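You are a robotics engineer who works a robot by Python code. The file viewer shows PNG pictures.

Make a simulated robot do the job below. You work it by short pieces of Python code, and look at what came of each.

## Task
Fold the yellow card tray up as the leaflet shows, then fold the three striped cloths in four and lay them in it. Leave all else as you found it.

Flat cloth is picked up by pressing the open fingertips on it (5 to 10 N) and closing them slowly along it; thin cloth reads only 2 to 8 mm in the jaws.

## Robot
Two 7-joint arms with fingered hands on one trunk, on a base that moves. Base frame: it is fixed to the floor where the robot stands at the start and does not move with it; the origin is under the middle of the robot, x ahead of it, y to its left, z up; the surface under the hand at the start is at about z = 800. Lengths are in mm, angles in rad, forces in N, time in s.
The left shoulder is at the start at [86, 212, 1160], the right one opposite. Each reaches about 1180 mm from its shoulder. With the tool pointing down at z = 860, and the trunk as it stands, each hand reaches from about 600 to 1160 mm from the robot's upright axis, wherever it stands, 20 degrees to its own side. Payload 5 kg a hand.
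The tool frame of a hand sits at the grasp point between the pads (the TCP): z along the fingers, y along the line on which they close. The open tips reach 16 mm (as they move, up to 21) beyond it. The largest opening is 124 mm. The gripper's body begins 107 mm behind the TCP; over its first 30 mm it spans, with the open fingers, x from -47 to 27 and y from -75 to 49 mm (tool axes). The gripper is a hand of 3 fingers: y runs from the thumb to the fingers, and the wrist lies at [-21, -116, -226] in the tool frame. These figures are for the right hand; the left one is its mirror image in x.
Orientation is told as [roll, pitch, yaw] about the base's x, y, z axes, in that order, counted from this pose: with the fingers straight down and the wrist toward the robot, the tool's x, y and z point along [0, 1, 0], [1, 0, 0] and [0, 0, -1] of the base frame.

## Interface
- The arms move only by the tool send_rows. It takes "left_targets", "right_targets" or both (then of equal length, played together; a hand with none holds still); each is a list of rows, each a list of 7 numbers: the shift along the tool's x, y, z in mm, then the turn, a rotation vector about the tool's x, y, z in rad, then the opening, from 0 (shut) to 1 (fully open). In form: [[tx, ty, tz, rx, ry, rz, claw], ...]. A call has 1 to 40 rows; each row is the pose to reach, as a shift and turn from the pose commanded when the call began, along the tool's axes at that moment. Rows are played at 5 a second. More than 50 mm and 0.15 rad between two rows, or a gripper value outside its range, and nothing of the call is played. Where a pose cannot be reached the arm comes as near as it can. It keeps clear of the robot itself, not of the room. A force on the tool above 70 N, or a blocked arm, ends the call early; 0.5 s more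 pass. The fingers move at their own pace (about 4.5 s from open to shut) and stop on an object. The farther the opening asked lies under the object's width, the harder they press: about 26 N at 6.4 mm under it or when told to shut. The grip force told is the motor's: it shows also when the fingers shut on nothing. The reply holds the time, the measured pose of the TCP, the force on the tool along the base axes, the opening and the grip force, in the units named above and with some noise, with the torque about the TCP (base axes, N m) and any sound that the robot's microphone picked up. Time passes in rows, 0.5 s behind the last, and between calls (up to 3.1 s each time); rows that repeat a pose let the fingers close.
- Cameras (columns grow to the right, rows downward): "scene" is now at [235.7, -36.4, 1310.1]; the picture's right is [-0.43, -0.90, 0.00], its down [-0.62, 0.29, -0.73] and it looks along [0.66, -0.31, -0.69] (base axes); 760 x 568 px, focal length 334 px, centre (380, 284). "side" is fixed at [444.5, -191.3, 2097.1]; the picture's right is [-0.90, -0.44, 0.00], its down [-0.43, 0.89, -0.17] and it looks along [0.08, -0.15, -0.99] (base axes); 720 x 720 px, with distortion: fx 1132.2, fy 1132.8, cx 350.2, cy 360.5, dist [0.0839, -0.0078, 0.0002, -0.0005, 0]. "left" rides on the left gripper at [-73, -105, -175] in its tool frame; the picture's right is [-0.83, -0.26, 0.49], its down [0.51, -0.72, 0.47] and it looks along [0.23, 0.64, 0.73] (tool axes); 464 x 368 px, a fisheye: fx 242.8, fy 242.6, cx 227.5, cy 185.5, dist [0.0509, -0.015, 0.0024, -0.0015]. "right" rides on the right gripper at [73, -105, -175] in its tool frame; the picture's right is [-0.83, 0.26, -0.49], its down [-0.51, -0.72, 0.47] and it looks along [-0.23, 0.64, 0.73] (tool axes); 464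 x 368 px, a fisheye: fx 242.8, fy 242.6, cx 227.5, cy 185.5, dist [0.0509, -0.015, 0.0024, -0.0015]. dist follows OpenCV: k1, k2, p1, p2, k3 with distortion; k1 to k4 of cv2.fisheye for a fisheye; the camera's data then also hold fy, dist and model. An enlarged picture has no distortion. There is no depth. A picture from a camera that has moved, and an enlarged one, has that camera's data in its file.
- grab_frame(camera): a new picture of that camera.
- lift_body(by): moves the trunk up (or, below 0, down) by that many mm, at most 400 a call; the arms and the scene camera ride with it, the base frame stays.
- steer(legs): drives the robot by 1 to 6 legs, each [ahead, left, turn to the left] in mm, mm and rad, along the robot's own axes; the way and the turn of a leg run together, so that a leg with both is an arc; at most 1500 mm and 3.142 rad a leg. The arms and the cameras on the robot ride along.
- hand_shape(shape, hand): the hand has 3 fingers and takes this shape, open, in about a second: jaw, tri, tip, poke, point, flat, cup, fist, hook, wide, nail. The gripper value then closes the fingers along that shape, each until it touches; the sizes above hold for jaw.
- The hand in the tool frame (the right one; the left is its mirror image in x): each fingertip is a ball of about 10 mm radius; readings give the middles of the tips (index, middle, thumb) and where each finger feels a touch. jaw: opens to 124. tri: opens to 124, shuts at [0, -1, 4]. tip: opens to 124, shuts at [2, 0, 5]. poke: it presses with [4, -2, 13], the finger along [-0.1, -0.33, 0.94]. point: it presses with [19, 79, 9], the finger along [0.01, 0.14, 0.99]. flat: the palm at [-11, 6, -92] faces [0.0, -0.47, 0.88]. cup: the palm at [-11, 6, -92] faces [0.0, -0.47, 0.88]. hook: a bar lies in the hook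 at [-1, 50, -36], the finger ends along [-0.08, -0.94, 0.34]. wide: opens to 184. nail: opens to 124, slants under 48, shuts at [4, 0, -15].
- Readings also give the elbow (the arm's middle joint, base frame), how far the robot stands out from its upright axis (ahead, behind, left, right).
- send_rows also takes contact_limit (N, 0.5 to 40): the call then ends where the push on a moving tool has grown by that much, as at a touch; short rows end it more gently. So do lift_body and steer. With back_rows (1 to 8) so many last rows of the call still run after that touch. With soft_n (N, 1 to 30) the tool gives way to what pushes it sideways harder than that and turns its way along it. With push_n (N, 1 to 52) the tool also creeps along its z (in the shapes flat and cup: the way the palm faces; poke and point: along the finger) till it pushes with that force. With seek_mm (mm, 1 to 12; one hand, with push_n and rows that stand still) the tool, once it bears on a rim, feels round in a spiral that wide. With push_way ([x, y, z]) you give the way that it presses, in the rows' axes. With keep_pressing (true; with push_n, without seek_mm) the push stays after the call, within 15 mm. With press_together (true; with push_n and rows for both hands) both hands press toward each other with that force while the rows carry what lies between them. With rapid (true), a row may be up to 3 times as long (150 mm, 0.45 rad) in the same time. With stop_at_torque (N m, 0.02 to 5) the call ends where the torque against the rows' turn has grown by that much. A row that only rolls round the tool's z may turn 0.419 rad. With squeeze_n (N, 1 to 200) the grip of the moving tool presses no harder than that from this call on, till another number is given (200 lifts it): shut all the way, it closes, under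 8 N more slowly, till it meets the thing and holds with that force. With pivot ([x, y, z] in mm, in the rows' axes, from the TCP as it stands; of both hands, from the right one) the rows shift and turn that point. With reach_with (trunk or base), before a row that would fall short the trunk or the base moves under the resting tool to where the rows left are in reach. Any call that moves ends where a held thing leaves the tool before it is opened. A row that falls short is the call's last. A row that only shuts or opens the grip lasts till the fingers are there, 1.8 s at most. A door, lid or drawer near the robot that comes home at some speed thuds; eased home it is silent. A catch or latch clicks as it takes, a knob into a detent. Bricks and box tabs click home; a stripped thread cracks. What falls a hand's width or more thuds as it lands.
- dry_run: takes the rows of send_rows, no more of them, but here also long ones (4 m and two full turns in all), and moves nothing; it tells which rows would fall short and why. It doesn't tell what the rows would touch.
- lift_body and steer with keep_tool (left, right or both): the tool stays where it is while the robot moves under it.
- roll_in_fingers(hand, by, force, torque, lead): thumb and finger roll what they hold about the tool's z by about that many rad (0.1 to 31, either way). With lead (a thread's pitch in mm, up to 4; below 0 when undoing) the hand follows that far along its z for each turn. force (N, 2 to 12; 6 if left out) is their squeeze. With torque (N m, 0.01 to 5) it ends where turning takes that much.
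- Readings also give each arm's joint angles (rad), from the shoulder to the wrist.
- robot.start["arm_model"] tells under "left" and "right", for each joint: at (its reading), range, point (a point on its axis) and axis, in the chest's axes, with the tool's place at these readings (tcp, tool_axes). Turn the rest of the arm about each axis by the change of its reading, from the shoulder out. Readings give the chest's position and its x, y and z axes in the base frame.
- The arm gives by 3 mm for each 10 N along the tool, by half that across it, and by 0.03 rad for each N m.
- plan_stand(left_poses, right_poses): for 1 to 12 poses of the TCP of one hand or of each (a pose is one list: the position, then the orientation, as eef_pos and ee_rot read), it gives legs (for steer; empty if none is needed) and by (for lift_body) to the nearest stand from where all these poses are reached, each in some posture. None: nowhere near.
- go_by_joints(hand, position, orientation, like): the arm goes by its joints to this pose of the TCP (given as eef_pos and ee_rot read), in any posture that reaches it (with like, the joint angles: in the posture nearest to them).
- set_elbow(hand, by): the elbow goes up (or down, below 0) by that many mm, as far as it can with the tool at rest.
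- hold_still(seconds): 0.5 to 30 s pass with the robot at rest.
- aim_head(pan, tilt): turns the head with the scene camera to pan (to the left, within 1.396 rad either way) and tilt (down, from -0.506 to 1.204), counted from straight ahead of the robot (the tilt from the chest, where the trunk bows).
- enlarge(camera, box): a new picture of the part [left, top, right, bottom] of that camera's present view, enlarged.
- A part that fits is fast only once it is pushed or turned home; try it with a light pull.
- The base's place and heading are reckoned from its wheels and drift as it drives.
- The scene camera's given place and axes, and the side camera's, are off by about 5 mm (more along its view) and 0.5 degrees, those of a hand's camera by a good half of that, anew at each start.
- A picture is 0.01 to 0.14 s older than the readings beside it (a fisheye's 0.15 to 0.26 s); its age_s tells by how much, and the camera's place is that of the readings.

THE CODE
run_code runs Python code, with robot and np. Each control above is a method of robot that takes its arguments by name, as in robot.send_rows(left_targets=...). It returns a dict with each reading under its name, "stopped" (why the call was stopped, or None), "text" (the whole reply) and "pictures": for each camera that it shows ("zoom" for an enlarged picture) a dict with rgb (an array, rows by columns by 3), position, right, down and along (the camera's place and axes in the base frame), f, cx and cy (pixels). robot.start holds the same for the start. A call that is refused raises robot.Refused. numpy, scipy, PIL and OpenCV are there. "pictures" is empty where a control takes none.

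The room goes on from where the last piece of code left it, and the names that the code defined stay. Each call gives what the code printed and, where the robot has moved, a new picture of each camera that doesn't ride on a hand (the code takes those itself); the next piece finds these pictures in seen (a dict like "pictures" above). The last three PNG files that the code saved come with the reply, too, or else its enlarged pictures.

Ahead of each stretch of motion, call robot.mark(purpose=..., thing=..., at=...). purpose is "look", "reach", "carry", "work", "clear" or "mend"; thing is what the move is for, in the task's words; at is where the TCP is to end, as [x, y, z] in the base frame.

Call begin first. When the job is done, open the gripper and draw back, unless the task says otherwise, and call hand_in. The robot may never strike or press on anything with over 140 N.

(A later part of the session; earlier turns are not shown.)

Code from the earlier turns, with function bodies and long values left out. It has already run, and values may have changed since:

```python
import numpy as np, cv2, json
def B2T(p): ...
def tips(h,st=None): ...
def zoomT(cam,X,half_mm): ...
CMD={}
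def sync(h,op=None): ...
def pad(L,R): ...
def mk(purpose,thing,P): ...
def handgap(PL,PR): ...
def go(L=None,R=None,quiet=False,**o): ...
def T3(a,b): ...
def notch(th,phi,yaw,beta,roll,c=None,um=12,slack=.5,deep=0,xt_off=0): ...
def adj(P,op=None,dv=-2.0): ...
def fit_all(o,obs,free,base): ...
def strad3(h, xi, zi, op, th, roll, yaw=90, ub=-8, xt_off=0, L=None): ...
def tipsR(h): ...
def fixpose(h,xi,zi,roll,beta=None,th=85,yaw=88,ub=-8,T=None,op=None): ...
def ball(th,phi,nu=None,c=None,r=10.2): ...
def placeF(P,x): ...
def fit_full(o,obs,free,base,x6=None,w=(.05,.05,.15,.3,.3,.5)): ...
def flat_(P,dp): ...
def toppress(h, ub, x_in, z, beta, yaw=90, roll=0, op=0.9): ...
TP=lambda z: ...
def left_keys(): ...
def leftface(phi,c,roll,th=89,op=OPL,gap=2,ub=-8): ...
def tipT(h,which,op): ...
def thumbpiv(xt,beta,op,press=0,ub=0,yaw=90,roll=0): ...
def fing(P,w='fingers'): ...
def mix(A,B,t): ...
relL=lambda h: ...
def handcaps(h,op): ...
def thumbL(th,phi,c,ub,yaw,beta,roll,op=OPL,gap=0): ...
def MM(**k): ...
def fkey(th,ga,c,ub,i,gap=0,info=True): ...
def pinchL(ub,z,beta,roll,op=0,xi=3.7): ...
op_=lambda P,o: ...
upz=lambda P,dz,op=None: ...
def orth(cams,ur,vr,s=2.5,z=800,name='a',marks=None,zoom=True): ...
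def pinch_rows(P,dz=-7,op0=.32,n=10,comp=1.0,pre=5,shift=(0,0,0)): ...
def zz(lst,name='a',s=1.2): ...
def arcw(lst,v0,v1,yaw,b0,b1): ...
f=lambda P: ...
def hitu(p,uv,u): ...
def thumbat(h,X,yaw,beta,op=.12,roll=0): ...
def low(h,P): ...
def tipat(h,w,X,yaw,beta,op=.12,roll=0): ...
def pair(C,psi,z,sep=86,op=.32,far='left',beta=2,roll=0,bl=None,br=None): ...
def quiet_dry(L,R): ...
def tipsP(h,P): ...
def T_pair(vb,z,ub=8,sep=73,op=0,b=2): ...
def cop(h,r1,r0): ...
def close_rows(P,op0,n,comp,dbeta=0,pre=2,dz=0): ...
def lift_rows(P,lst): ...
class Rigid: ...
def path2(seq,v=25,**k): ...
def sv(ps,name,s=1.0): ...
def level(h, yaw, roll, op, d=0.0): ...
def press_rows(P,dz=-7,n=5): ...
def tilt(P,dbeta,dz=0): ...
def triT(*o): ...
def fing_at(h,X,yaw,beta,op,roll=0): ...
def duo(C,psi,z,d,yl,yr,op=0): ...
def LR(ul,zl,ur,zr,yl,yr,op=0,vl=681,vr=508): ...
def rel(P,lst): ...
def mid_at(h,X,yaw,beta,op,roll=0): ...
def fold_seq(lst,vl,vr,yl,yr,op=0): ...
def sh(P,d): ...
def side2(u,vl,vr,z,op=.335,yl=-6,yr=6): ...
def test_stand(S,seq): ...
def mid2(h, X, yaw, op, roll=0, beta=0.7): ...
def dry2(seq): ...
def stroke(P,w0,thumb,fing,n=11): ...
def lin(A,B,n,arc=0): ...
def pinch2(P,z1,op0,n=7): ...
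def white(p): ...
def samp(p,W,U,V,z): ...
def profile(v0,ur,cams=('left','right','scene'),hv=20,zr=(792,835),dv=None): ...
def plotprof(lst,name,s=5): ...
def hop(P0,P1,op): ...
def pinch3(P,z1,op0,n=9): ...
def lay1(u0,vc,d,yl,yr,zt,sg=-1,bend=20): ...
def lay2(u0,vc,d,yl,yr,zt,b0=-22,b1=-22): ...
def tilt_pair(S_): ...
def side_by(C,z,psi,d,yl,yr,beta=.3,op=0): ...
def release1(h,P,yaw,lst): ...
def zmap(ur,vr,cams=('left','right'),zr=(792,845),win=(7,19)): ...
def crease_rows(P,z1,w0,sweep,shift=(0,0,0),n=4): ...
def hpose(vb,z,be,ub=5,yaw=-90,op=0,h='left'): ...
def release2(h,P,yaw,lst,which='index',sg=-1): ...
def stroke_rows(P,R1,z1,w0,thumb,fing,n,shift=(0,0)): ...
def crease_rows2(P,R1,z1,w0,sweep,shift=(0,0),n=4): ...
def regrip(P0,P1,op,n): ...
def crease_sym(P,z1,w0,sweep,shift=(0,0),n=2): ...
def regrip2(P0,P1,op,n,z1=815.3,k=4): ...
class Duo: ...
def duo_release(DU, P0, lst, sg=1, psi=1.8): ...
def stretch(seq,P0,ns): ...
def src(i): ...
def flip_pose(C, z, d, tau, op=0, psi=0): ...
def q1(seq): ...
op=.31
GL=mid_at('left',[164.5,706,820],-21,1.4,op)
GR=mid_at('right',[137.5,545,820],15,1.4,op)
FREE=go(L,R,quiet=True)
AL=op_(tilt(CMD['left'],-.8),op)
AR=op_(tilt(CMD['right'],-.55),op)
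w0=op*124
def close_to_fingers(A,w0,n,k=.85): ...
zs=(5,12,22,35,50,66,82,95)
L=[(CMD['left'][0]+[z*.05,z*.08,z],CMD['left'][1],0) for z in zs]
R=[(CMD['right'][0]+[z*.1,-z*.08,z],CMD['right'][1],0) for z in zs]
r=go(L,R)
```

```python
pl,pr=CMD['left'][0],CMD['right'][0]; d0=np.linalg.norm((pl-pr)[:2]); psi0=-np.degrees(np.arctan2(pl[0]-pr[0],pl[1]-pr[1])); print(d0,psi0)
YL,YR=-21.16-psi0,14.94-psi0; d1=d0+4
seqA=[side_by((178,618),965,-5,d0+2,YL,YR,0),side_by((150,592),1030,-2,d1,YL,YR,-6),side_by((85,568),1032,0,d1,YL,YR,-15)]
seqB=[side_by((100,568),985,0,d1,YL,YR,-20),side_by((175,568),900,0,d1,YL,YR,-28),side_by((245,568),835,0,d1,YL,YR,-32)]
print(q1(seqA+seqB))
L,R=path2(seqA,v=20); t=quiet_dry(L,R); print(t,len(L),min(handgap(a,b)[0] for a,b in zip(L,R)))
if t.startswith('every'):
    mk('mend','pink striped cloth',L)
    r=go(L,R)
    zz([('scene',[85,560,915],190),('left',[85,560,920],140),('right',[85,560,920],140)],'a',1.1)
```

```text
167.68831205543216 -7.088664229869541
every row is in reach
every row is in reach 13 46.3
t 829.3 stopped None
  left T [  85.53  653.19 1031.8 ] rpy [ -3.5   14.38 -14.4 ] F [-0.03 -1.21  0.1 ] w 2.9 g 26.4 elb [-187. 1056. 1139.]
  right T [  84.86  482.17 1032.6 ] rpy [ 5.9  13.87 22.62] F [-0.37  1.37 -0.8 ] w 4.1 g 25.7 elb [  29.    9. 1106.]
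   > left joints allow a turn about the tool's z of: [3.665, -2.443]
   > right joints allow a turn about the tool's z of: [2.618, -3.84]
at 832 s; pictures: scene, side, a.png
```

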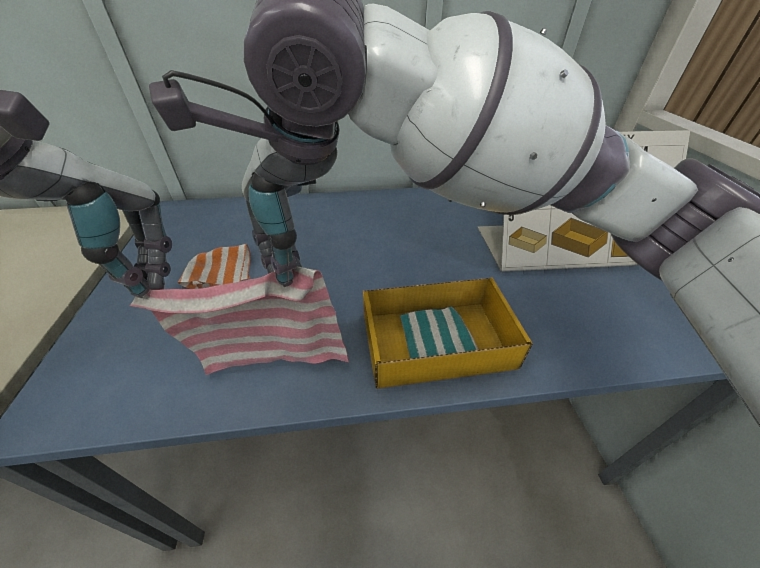

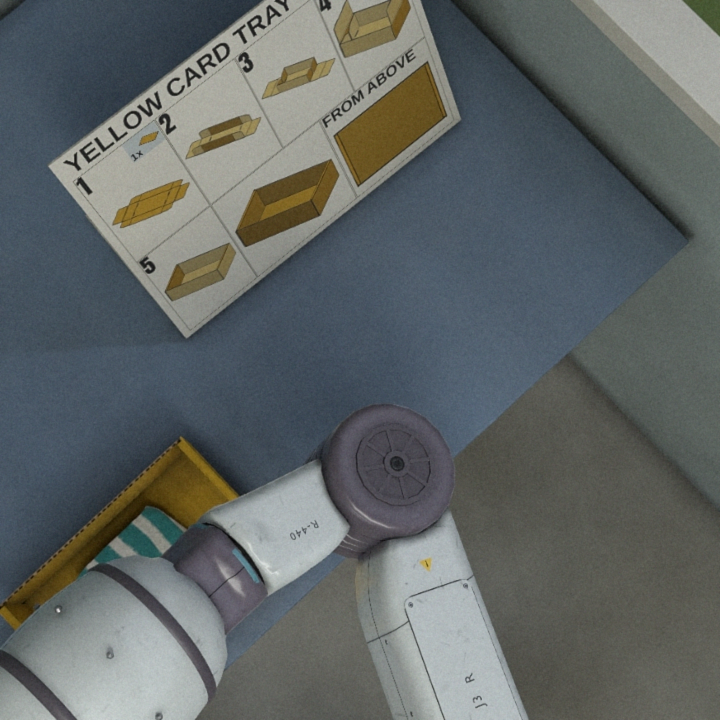

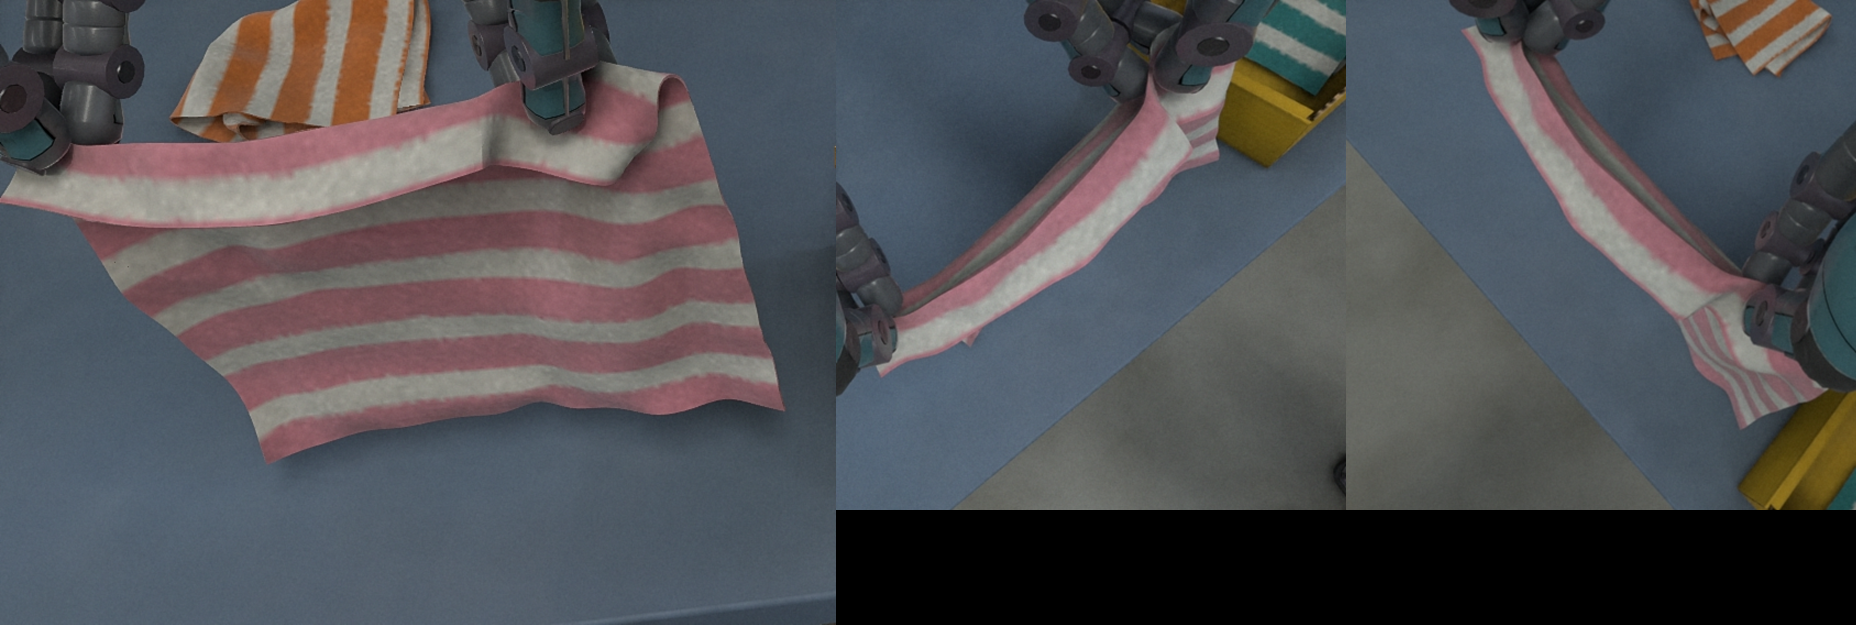

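```python
ps=zoomT('scene',[85,560,915],190); pl_=zoomT('left',[85,560,920],140); pr_=zoomT('right',[85,560,920],140)
print(triT((ps,np.array([268,462])/1.1),(pl_,np.array([970-836,345])/1.1)))
print(triT((ps,np.array([783,410])/1.1),(pr_,np.array([1743-1346,428])/1.1)))
print(triT((ps,np.array([783,410])/1.1),(pl_,np.array([1219-836,159])/1.1)))
```

```text
(array([ 82.8, 649.6, 822.3]), [1.1, 1.1])
(array([ 70.5, 411.9, 840. ]), [1.1, 1.1])
(array([ 63.7, 412.4, 849.4]), [0.3, 0.3])
at 832 s; pictures: 2347_zoom.png, 2349_zoom.png, 2351_zoom.png
```

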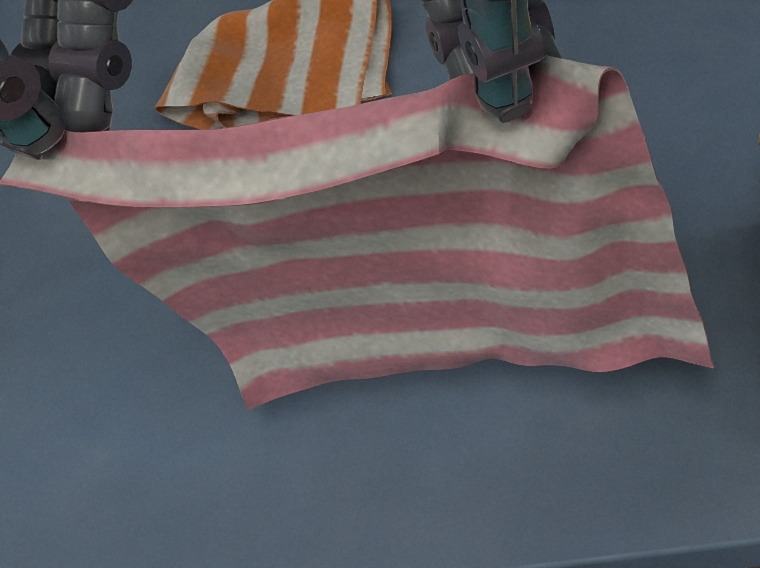

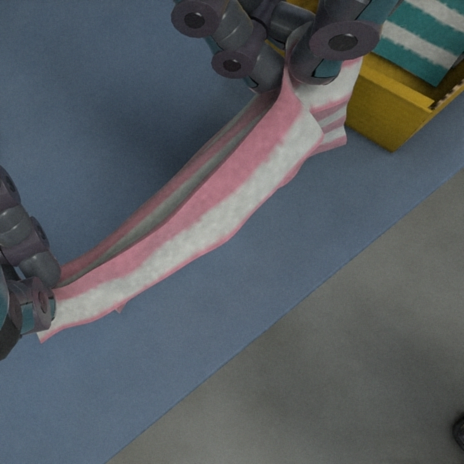

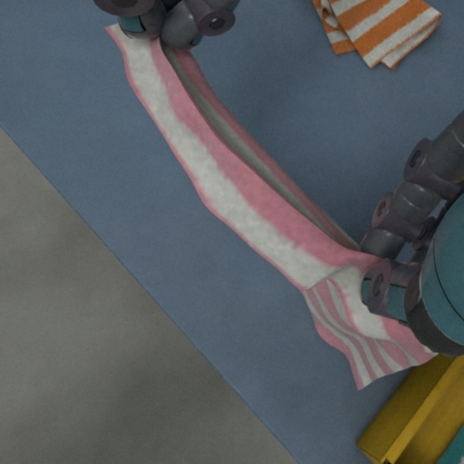

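```python
def sb2(u,vc,z,psi,beta,dzr=0,d=None,op=0):
    a,b=side_by((u,vc),z,psi,d or d1,YL,YR,beta,op); return (upz(a,dzr/2),upz(b,-dzr/2))
d1=d1-2
u0=42
seqB=[sb2(56,594,1022,0,-18,8),sb2(u0+4,598,1000,0,-20,16),sb2(u0+26,598,975,-1,-22,15),sb2(u0+92,598,912,-3,-26,10),sb2(u0+160,598,853,-5,-29,4),sb2(u0+200,598,829,-6,-30,0)]
L,R=path2(seqB,v=16); t=quiet_dry(L,R); print(t,len(L),min(handgap(a,b)[0] for a,b in zip(L,R)),tipsP('left',L[-1]),tipsP('right',R[-1]))
if t.startswith('every'):
    mk('mend','pink striped cloth',L)
    r=go(L,R)
    zz([('scene',[160,560,810],190),('left',[180,580,810],140),('right',[180,580,810],140)],'a',1.1)
    orth(['scene','left','right'],(10,330),(410,710),s=2.0,z=801,name='b')
```

```text
every row is in reach 23 47.7 [array([254.2, 671.1, 821.6]), array([261.7, 693.9, 818.6]), array([240.5, 686.2, 831.7])] [array([237.5, 525.1, 822.4]), array([242.9, 501.9, 817.8]), array([222.4, 510.6, 831.5])]
t 836.8 stopped None
  left T [250.94 682.96 828.6 ] rpy [ -8.02  28.99 -21.67] F [-0.13 -0.71  0.3 ] w 2.9 g 25.8 elb [ -92.  977. 1056.]
  right T [232.88 513.43 829.7 ] rpy [12.09 27.79 19.23] F [-0.18  1.44 -1.3 ] w 4.1 g 25.8 elb [  31.   71. 1013.]
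   > left joints allow a turn about the tool's z of: [1.745, -2.618]
   > right joints allow a turn about the tool's z of: [2.094, -2.269]
at 837 s; pictures: scene, side, a.png, b.png
```

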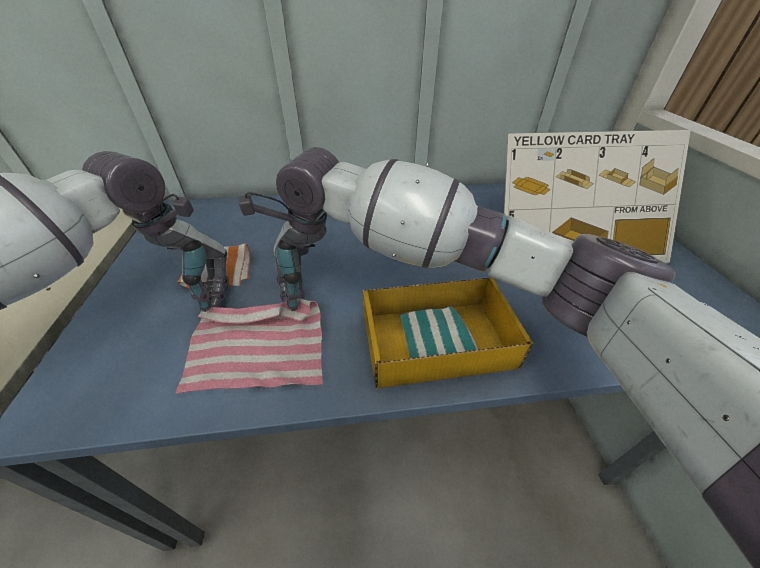

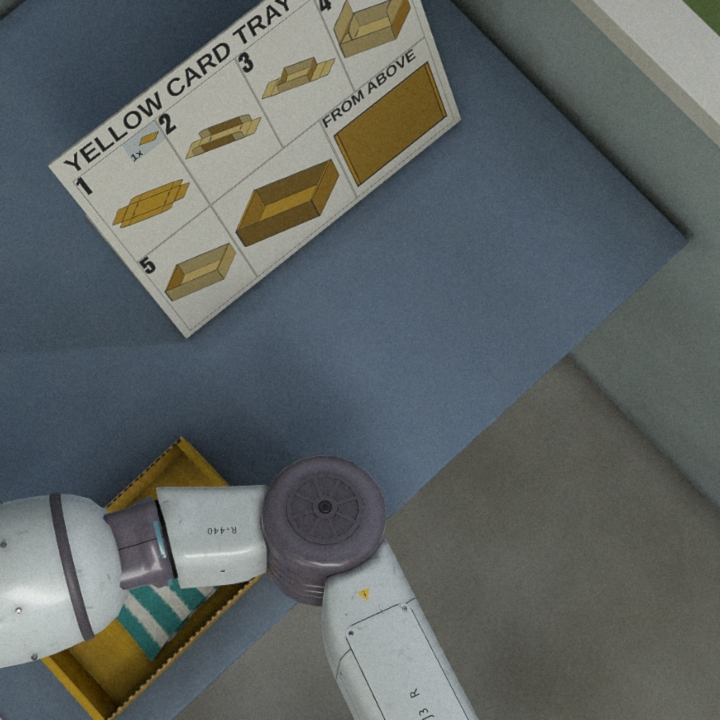

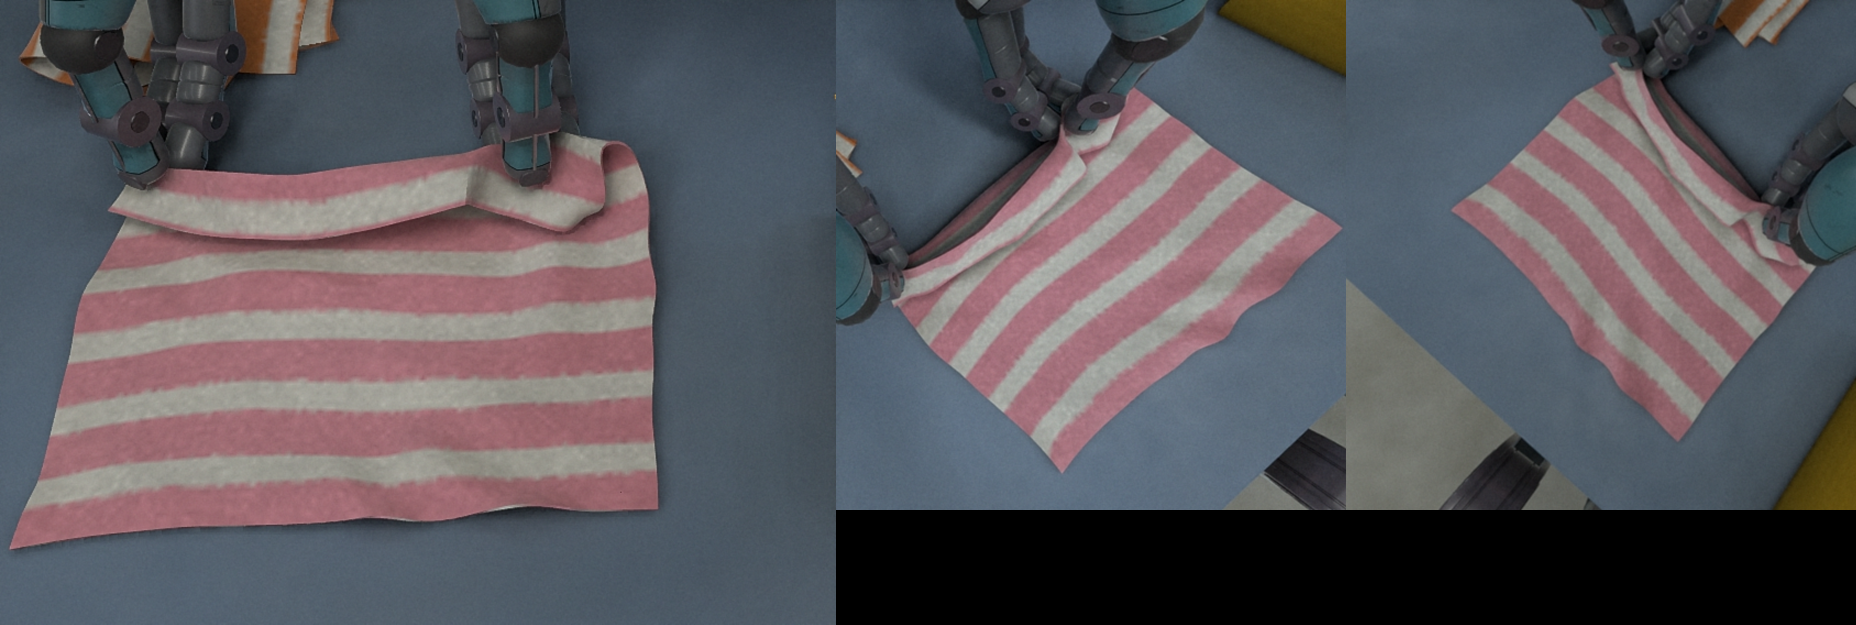

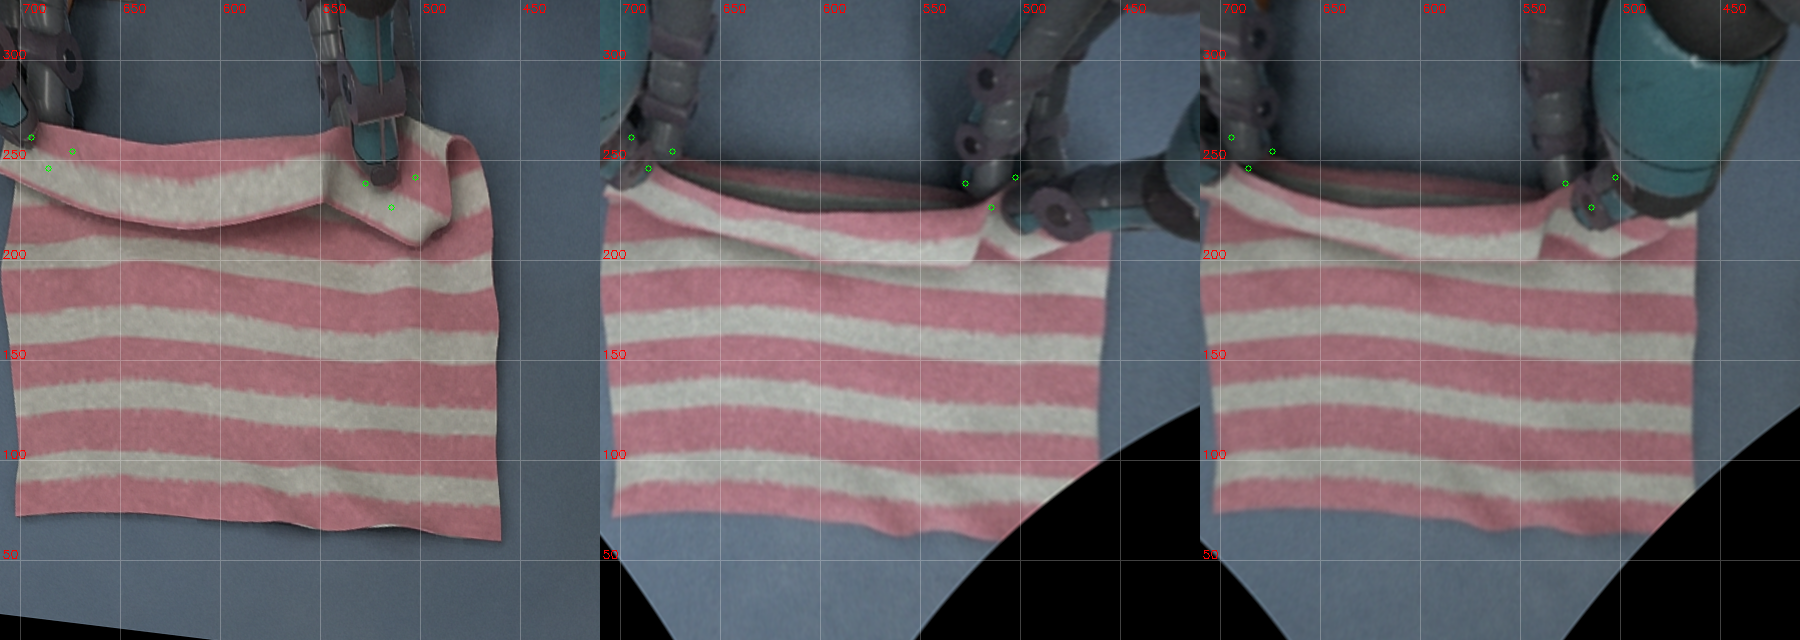

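```python
E=sb2(u0+228,598,827,-6,-30,0)
L=lin(CMD['left'],E[0],3); R=lin(CMD['right'],E[1],3)
lst=[(0,0,.09,-29),(0,1,.16,-25),(1,2,.22,-20),(2,5,.26,-14),(2,11,.27,-8),(-2,22,.25,-3),(-14,34,.2,0),(-34,38,.14,.5)]
def release3(h,P,lst,fn):
    t0=P[0]+P[1]@tipT(h,'thumb',.05); out=[]
    for du,dz,op,be in lst:
        R_=fn(be)[0 if h=='left' else 1][1]
        out.append((t0+[du,0,dz]-R_@tipT(h,'thumb',op),R_,op))
    return out
fn=lambda be: sb2(0,0,0,-6,be)
L2=release3('left',E[0],lst,fn); R2=release3('right',E[1],lst,fn)
for a in L2: print([t.round() for t in tipsP('left',a)])
t=quiet_dry(L+L2,R+R2); print(t,min(handgap(a,b)[0] for a,b in zip(L2,R2)))
if t.startswith('every'):
    mk('mend','pink striped cloth',L+L2)
    r=go(L+L2,R+R2)
    zz([('scene',[200,580,810],170),('left',[240,580,810],130),('right',[240,580,810],130)],'a',1.1)
    orth(['scene','left','right'],(40,360),(430,730),s=2.0,z=801,name='b')
```

```text
[array([289., 668., 816.]), array([296., 691., 813.]), array([266., 687., 831.])]
[array([297., 666., 815.]), array([305., 688., 813.]), array([266., 687., 832.])]
[array([306., 663., 817.]), array([314., 686., 815.]), array([267., 687., 833.])]
[array([313., 661., 823.]), array([321., 684., 822.]), array([268., 687., 836.])]
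[array([315., 661., 834.]), array([323., 683., 833.]), array([268., 687., 842.])]
[array([309., 661., 849.]), array([318., 684., 849.]), array([264., 687., 853.])]
[array([292., 663., 864.]), array([300., 686., 864.]), array([252., 687., 865.])]
[array([265., 666., 868.]), array([273., 689., 868.]), array([232., 687., 869.])]
every row is in reach 39.4
t 840.0 stopped None
  left T [249.84 681.18 873.2 ] rpy [  0.29  -0.29 -19.96] F [-0.32 -0.03 -0.2 ] w 15.4 g 0.0 elb [-177. 1042. 1069.]
  right T [232.24 514.68 872.9 ] rpy [ 0.   -0.52 15.91] F [-0.72 -0.09 -0.7 ] w 16.2 g 0.0 elb [  25.   35. 1034.]
   > left joints allow a turn about the tool's z of: [3.491, -2.443]
   > right joints allow a turn about the tool's z of: [1.92, -3.84]
at 840 s; pictures: scene, side, a.png, b.png
```

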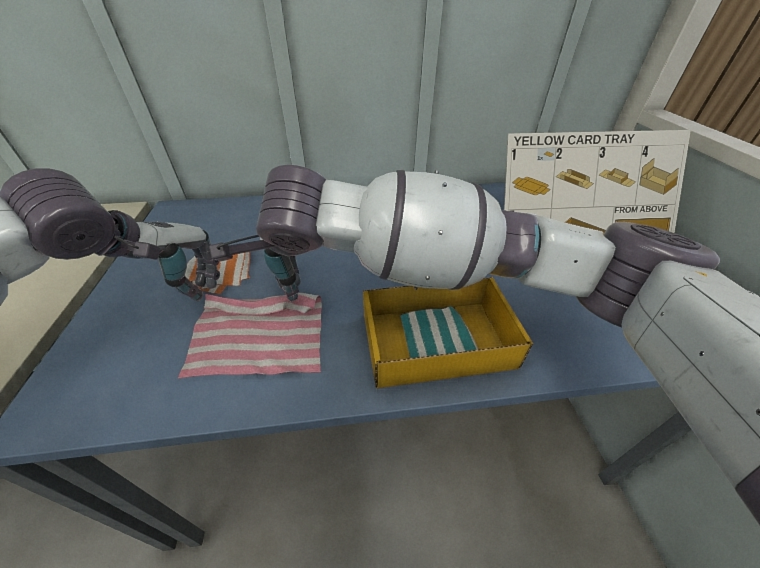

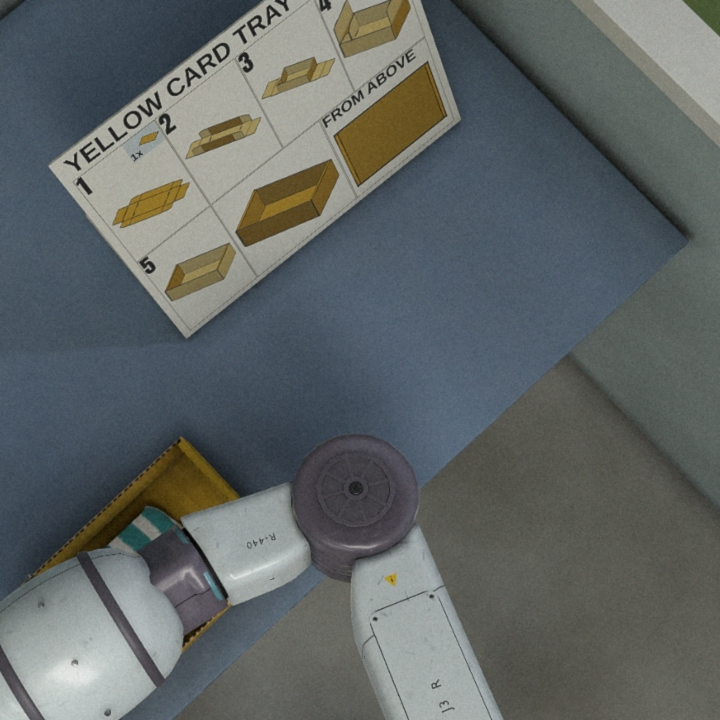

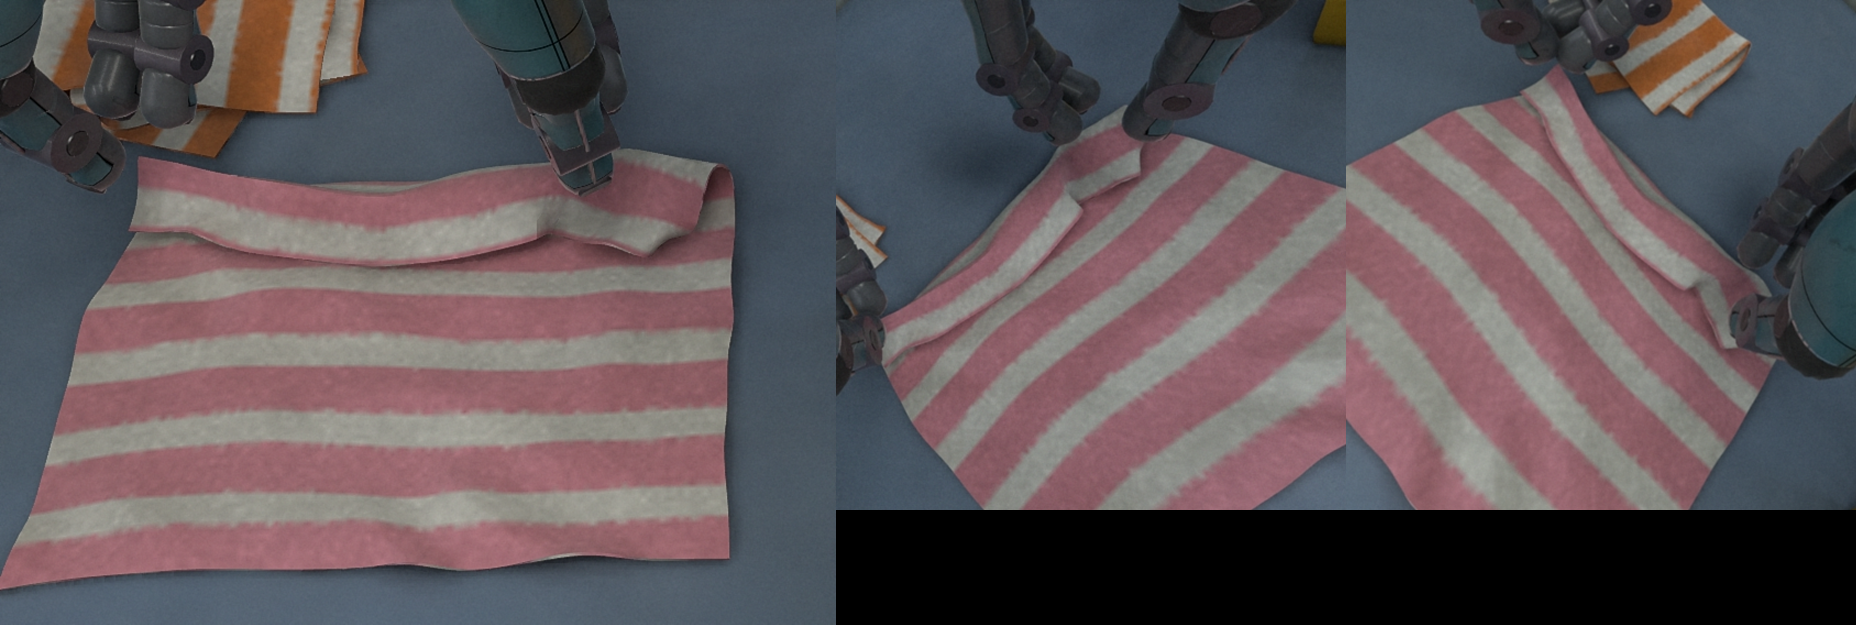

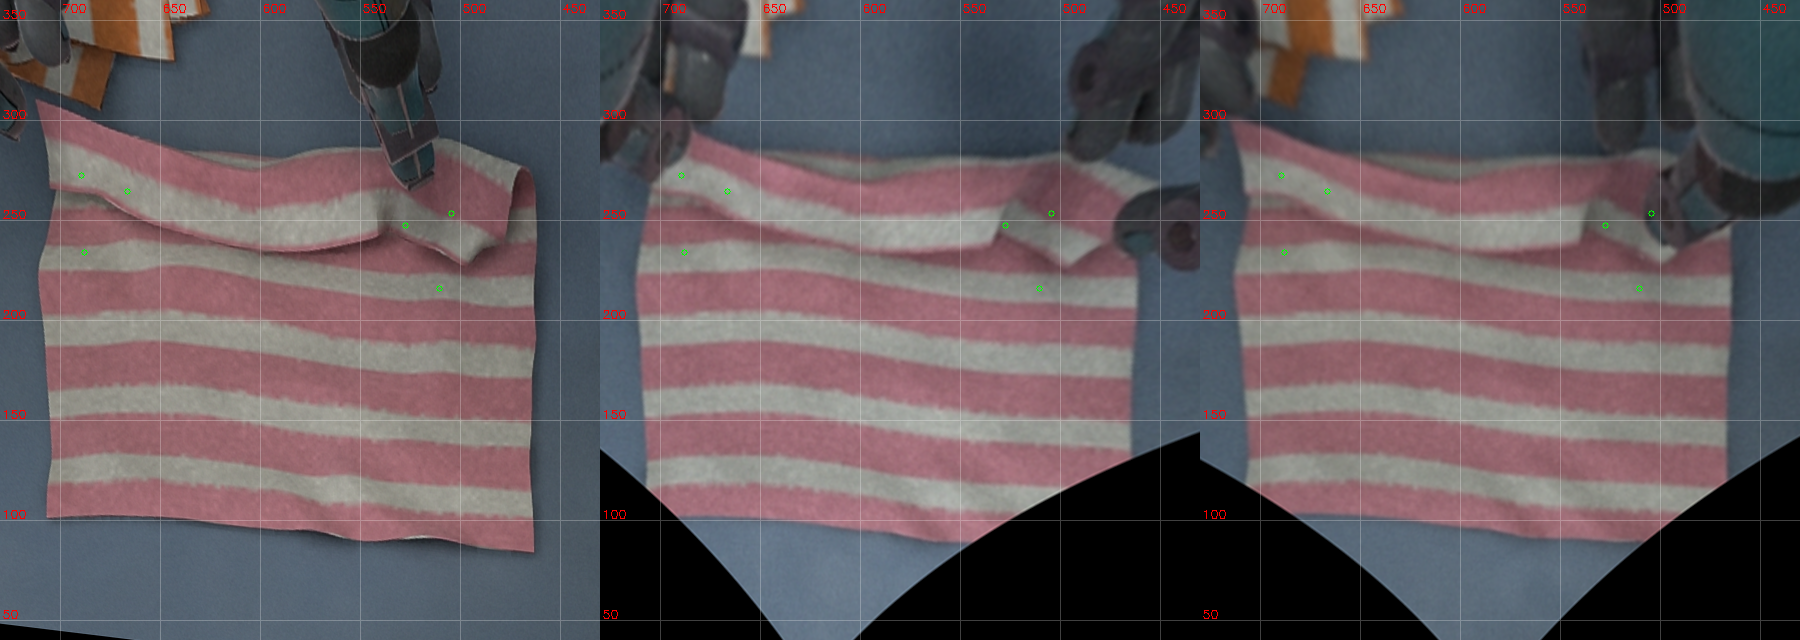

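```python
GL=mid_at('left',[246,690,832],-9,.7,.222); GR=mid_at('right',[225,494,832],5,.7,.235)
print(tipsP('left',GL),tipsP('right',GR),handgap(GL,GR))
SL=stroke_rows(GL,GL[1],814.5,27.5,52,40,18); SR=stroke_rows(GR,GR[1],814.5,29,50,47,18); oL,oR=SL[-1][2],SR[-1][2]
print(tipsP('left',SL[-3]),tipsP('right',SR[-3]),min(handgap(a,b)[0] for a,b in zip(SL,SR)))
L=lin(CMD['left'],GL,4); R=lin(CMD['right'],GR,4); t=quiet_dry(L+SL,R+SR); print(t,min(handgap(a,b)[0] for a,b in zip(L,R)))
if t.startswith('every') and min(handgap(a,b)[0] for a,b in zip(L+SL,R+SR))>6:
    mk('mend','pink striped cloth',L); r=go(L,R,quiet=True)
    if not r['stopped']:
        mk('mend','pink striped cloth',SL)
        r=go(SL,SR,push_n=8); sync('left',oL); sync('right',oR)
    zz([('scene',[180,580,810],180),('left',[230,580,810],130),('right',[230,580,810],130)],'a',1.1)
    orth(['scene','left','right'],(10,350),(430,730),s=2.0,z=801,name='b')
```

```text
[array([268.4, 677.6, 831.7]), array([272.4, 701.5, 831.7]), array([222.2, 693.8, 832.3])] [array([248.9, 504.8, 831.7]), array([251.3, 480.7, 831.7]), array([200.2, 491.8, 832.3])] (np.float64(24.5), 'cam', 'cam')
[array([307.1, 671.5, 811. ]), array([311.8, 695.3, 811. ]), array([171.6, 701.8, 810.5])] [array([294.9, 508.9, 811.3]), array([298.1, 484.8, 811.4]), array([151.2, 487.6, 810.8])] 24.5
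every row is in reach 24.5
t 854.7 stopped None
  left T [240.43 691.52 839.3 ] rpy [ 0.29 -0.57 -9.07] F [-0.3  0.2 -0.4] w 118.6 g 0.1 elb [-188. 1042. 1050.]
  right T [223.95 493.09 828.6 ] rpy [-0.   -0.4   5.14] F [-0.89  0.05 -0.7 ] w 121.8 g 0.2 elb [ 11.  33. 993.]
   > left joints allow a turn about the tool's z of: [3.665, -2.094]
   > right joints allow a turn about the tool's z of: [1.745, -4.014]
at 855 s; pictures: scene, side, a.png, b.png
```

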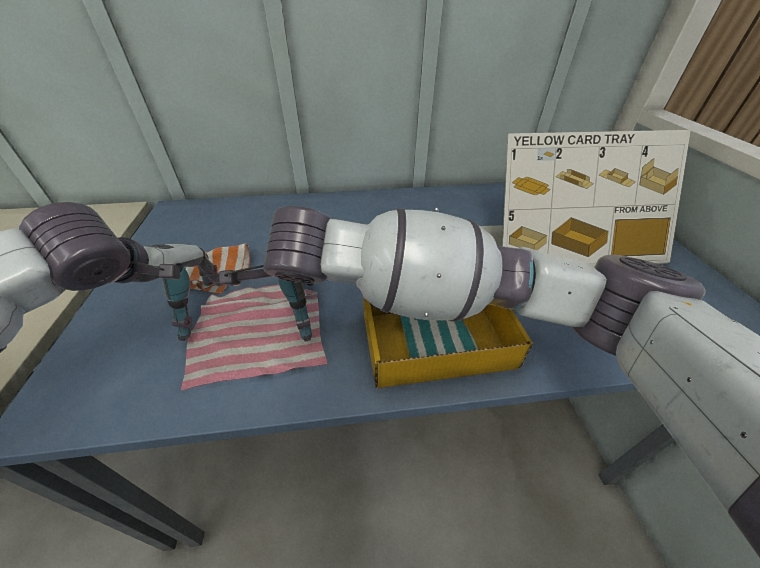

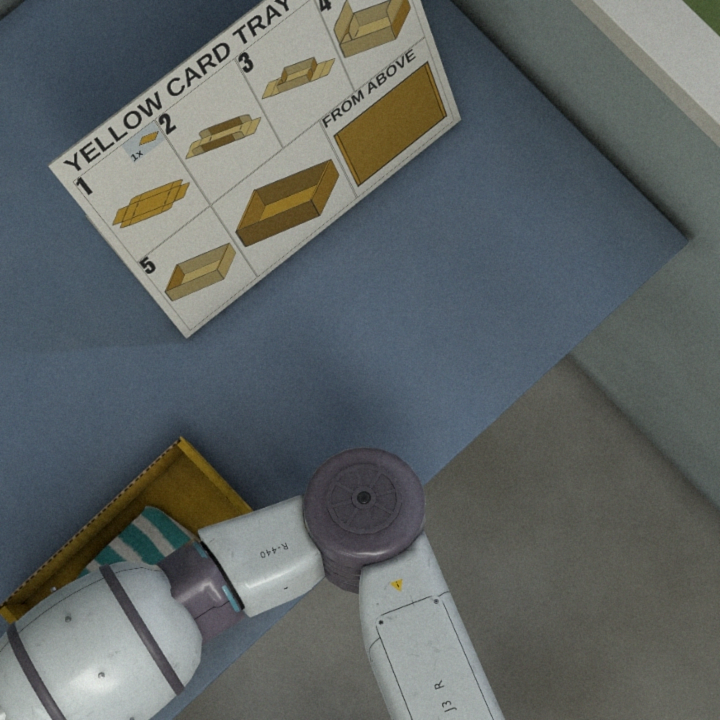

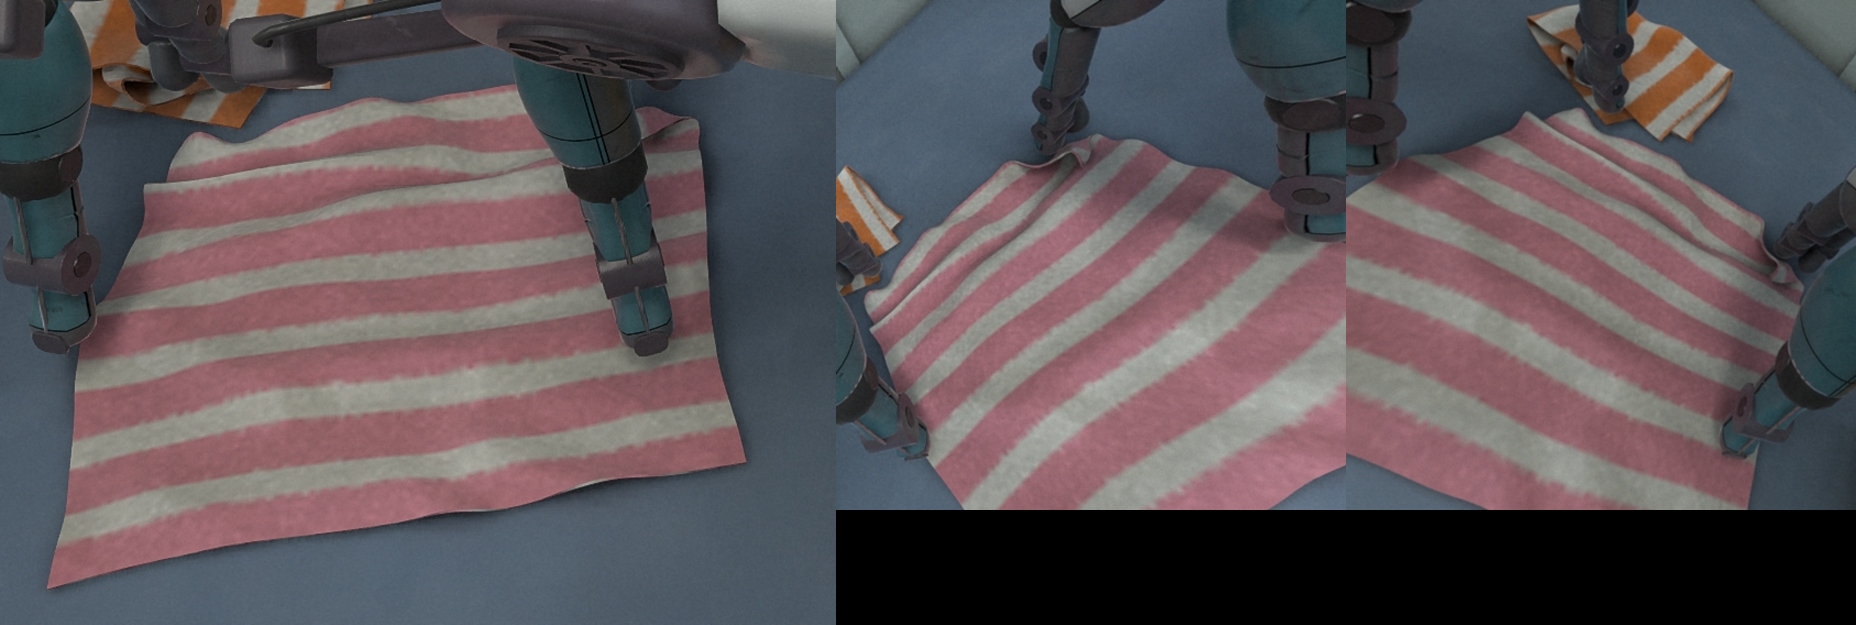

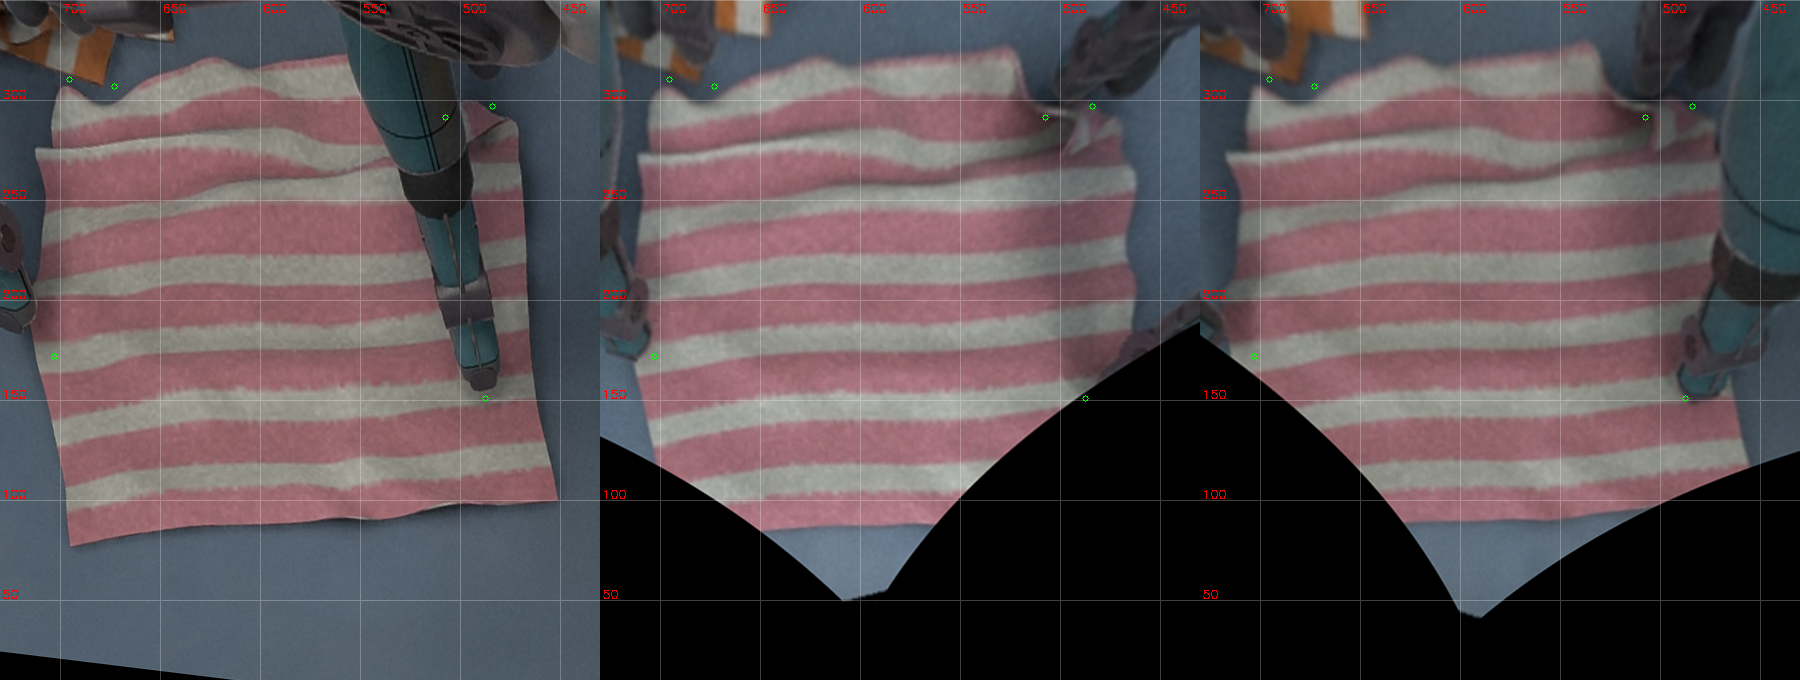

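```python
zz([('left',[285,500,810],60),('right',[285,510,810],60),('scene',[285,490,810],50)],'a',1.1)
plotprof([('v%d'%v,profile(v,(90,340),cams=('left','right'),hv=18)) for v in (670,590,520)],'b')
```

```text
at 855 s; pictures: a.png, b.png
```

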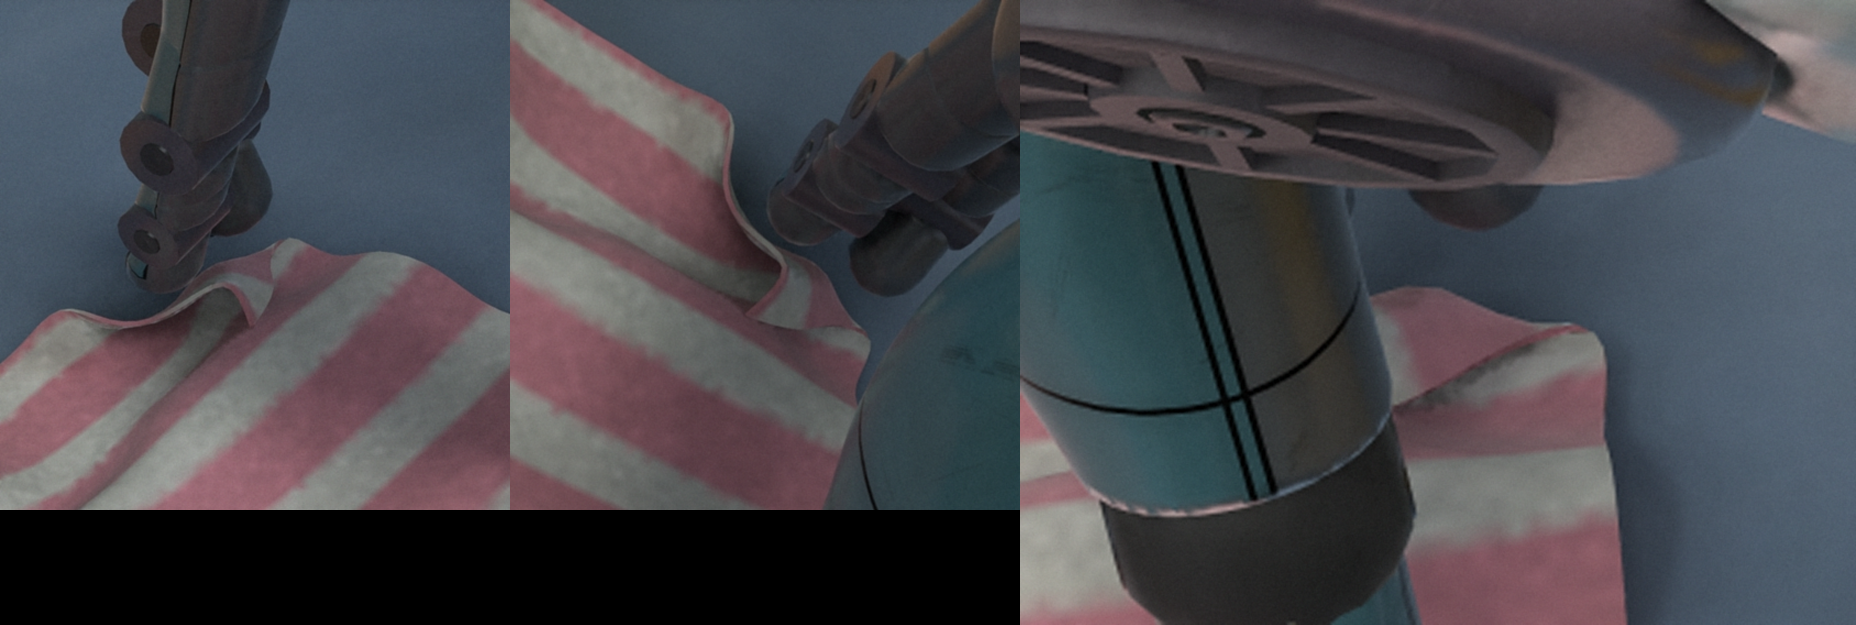

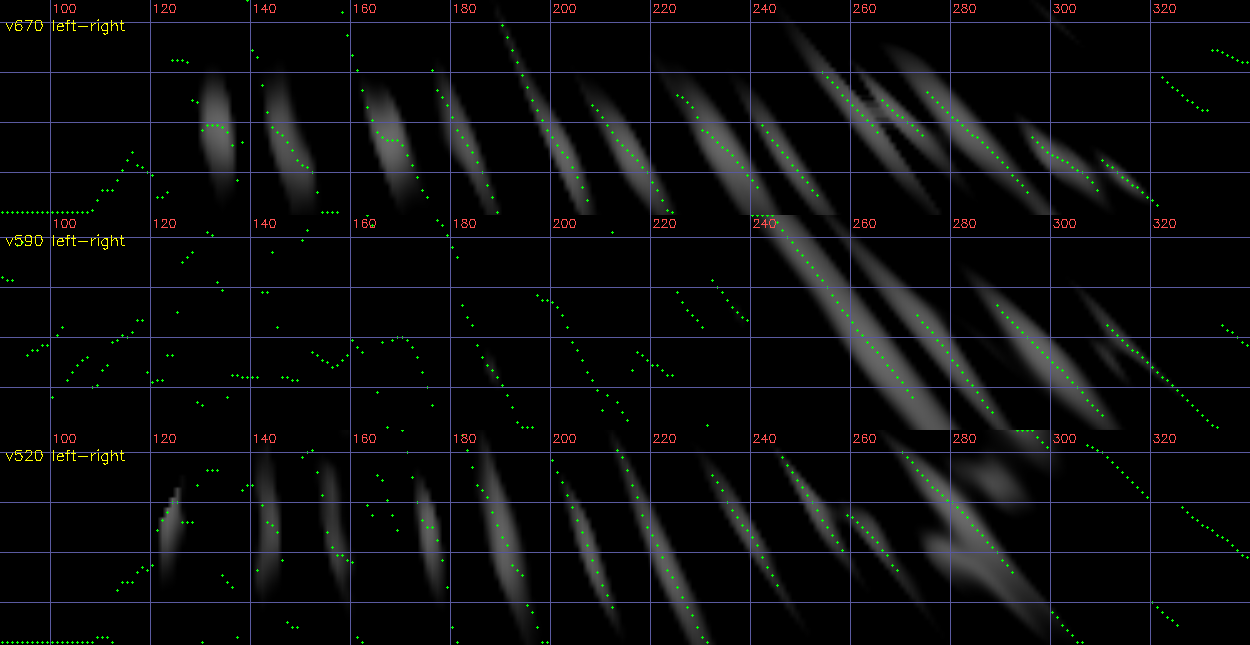

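```python
GR=mid_at('right',[243,502,826],2,2.3,.16); PLc=mid_at('left',[203,686,834],-8,.5,.215)
print(tipsP('right',GR),handgap(PLc,GR))
top=upz(GR,14)
R=lin(CMD['right'],(np.array([228,495,845.]),CMD['right'][1],.8),4)+lin((np.array([228,495,845.]),CMD['right'][1],.8),top,14)+lin(top,GR,2)
L=lin(CMD['left'],PLc,18,6); L,R=pad(L,R)
SR=stroke_rows(GR,GR[1],815.5,20,0,72,14,(0,0)); oR=SR[-1][2]
print(tipsP('right',SR[3]),tipsP('right',SR[-3]))
g=min([handgap(a,b)[0] for a,b in zip(L,R)]+[handgap(PLc,b)[0] for b in SR]); t=quiet_dry(L,R); print(g,t)
```

```text
[array([262.9, 511.4, 826.2]), array([263.9, 487.2, 826.2]), array([222.7, 501.3, 825.8])] (np.float64(13.7), 'cam', 'cam')
[array([263. , 511.4, 811.6]), array([264. , 487.2, 811.6]), array([222.6, 501.3, 811.1])] [array([334.4, 513.9, 812.7]), array([335.9, 489.7, 812.8]), array([223.3, 501.3, 809.4])]
13.7 every row is in reach
at 855 s; pictures: scene, side
```

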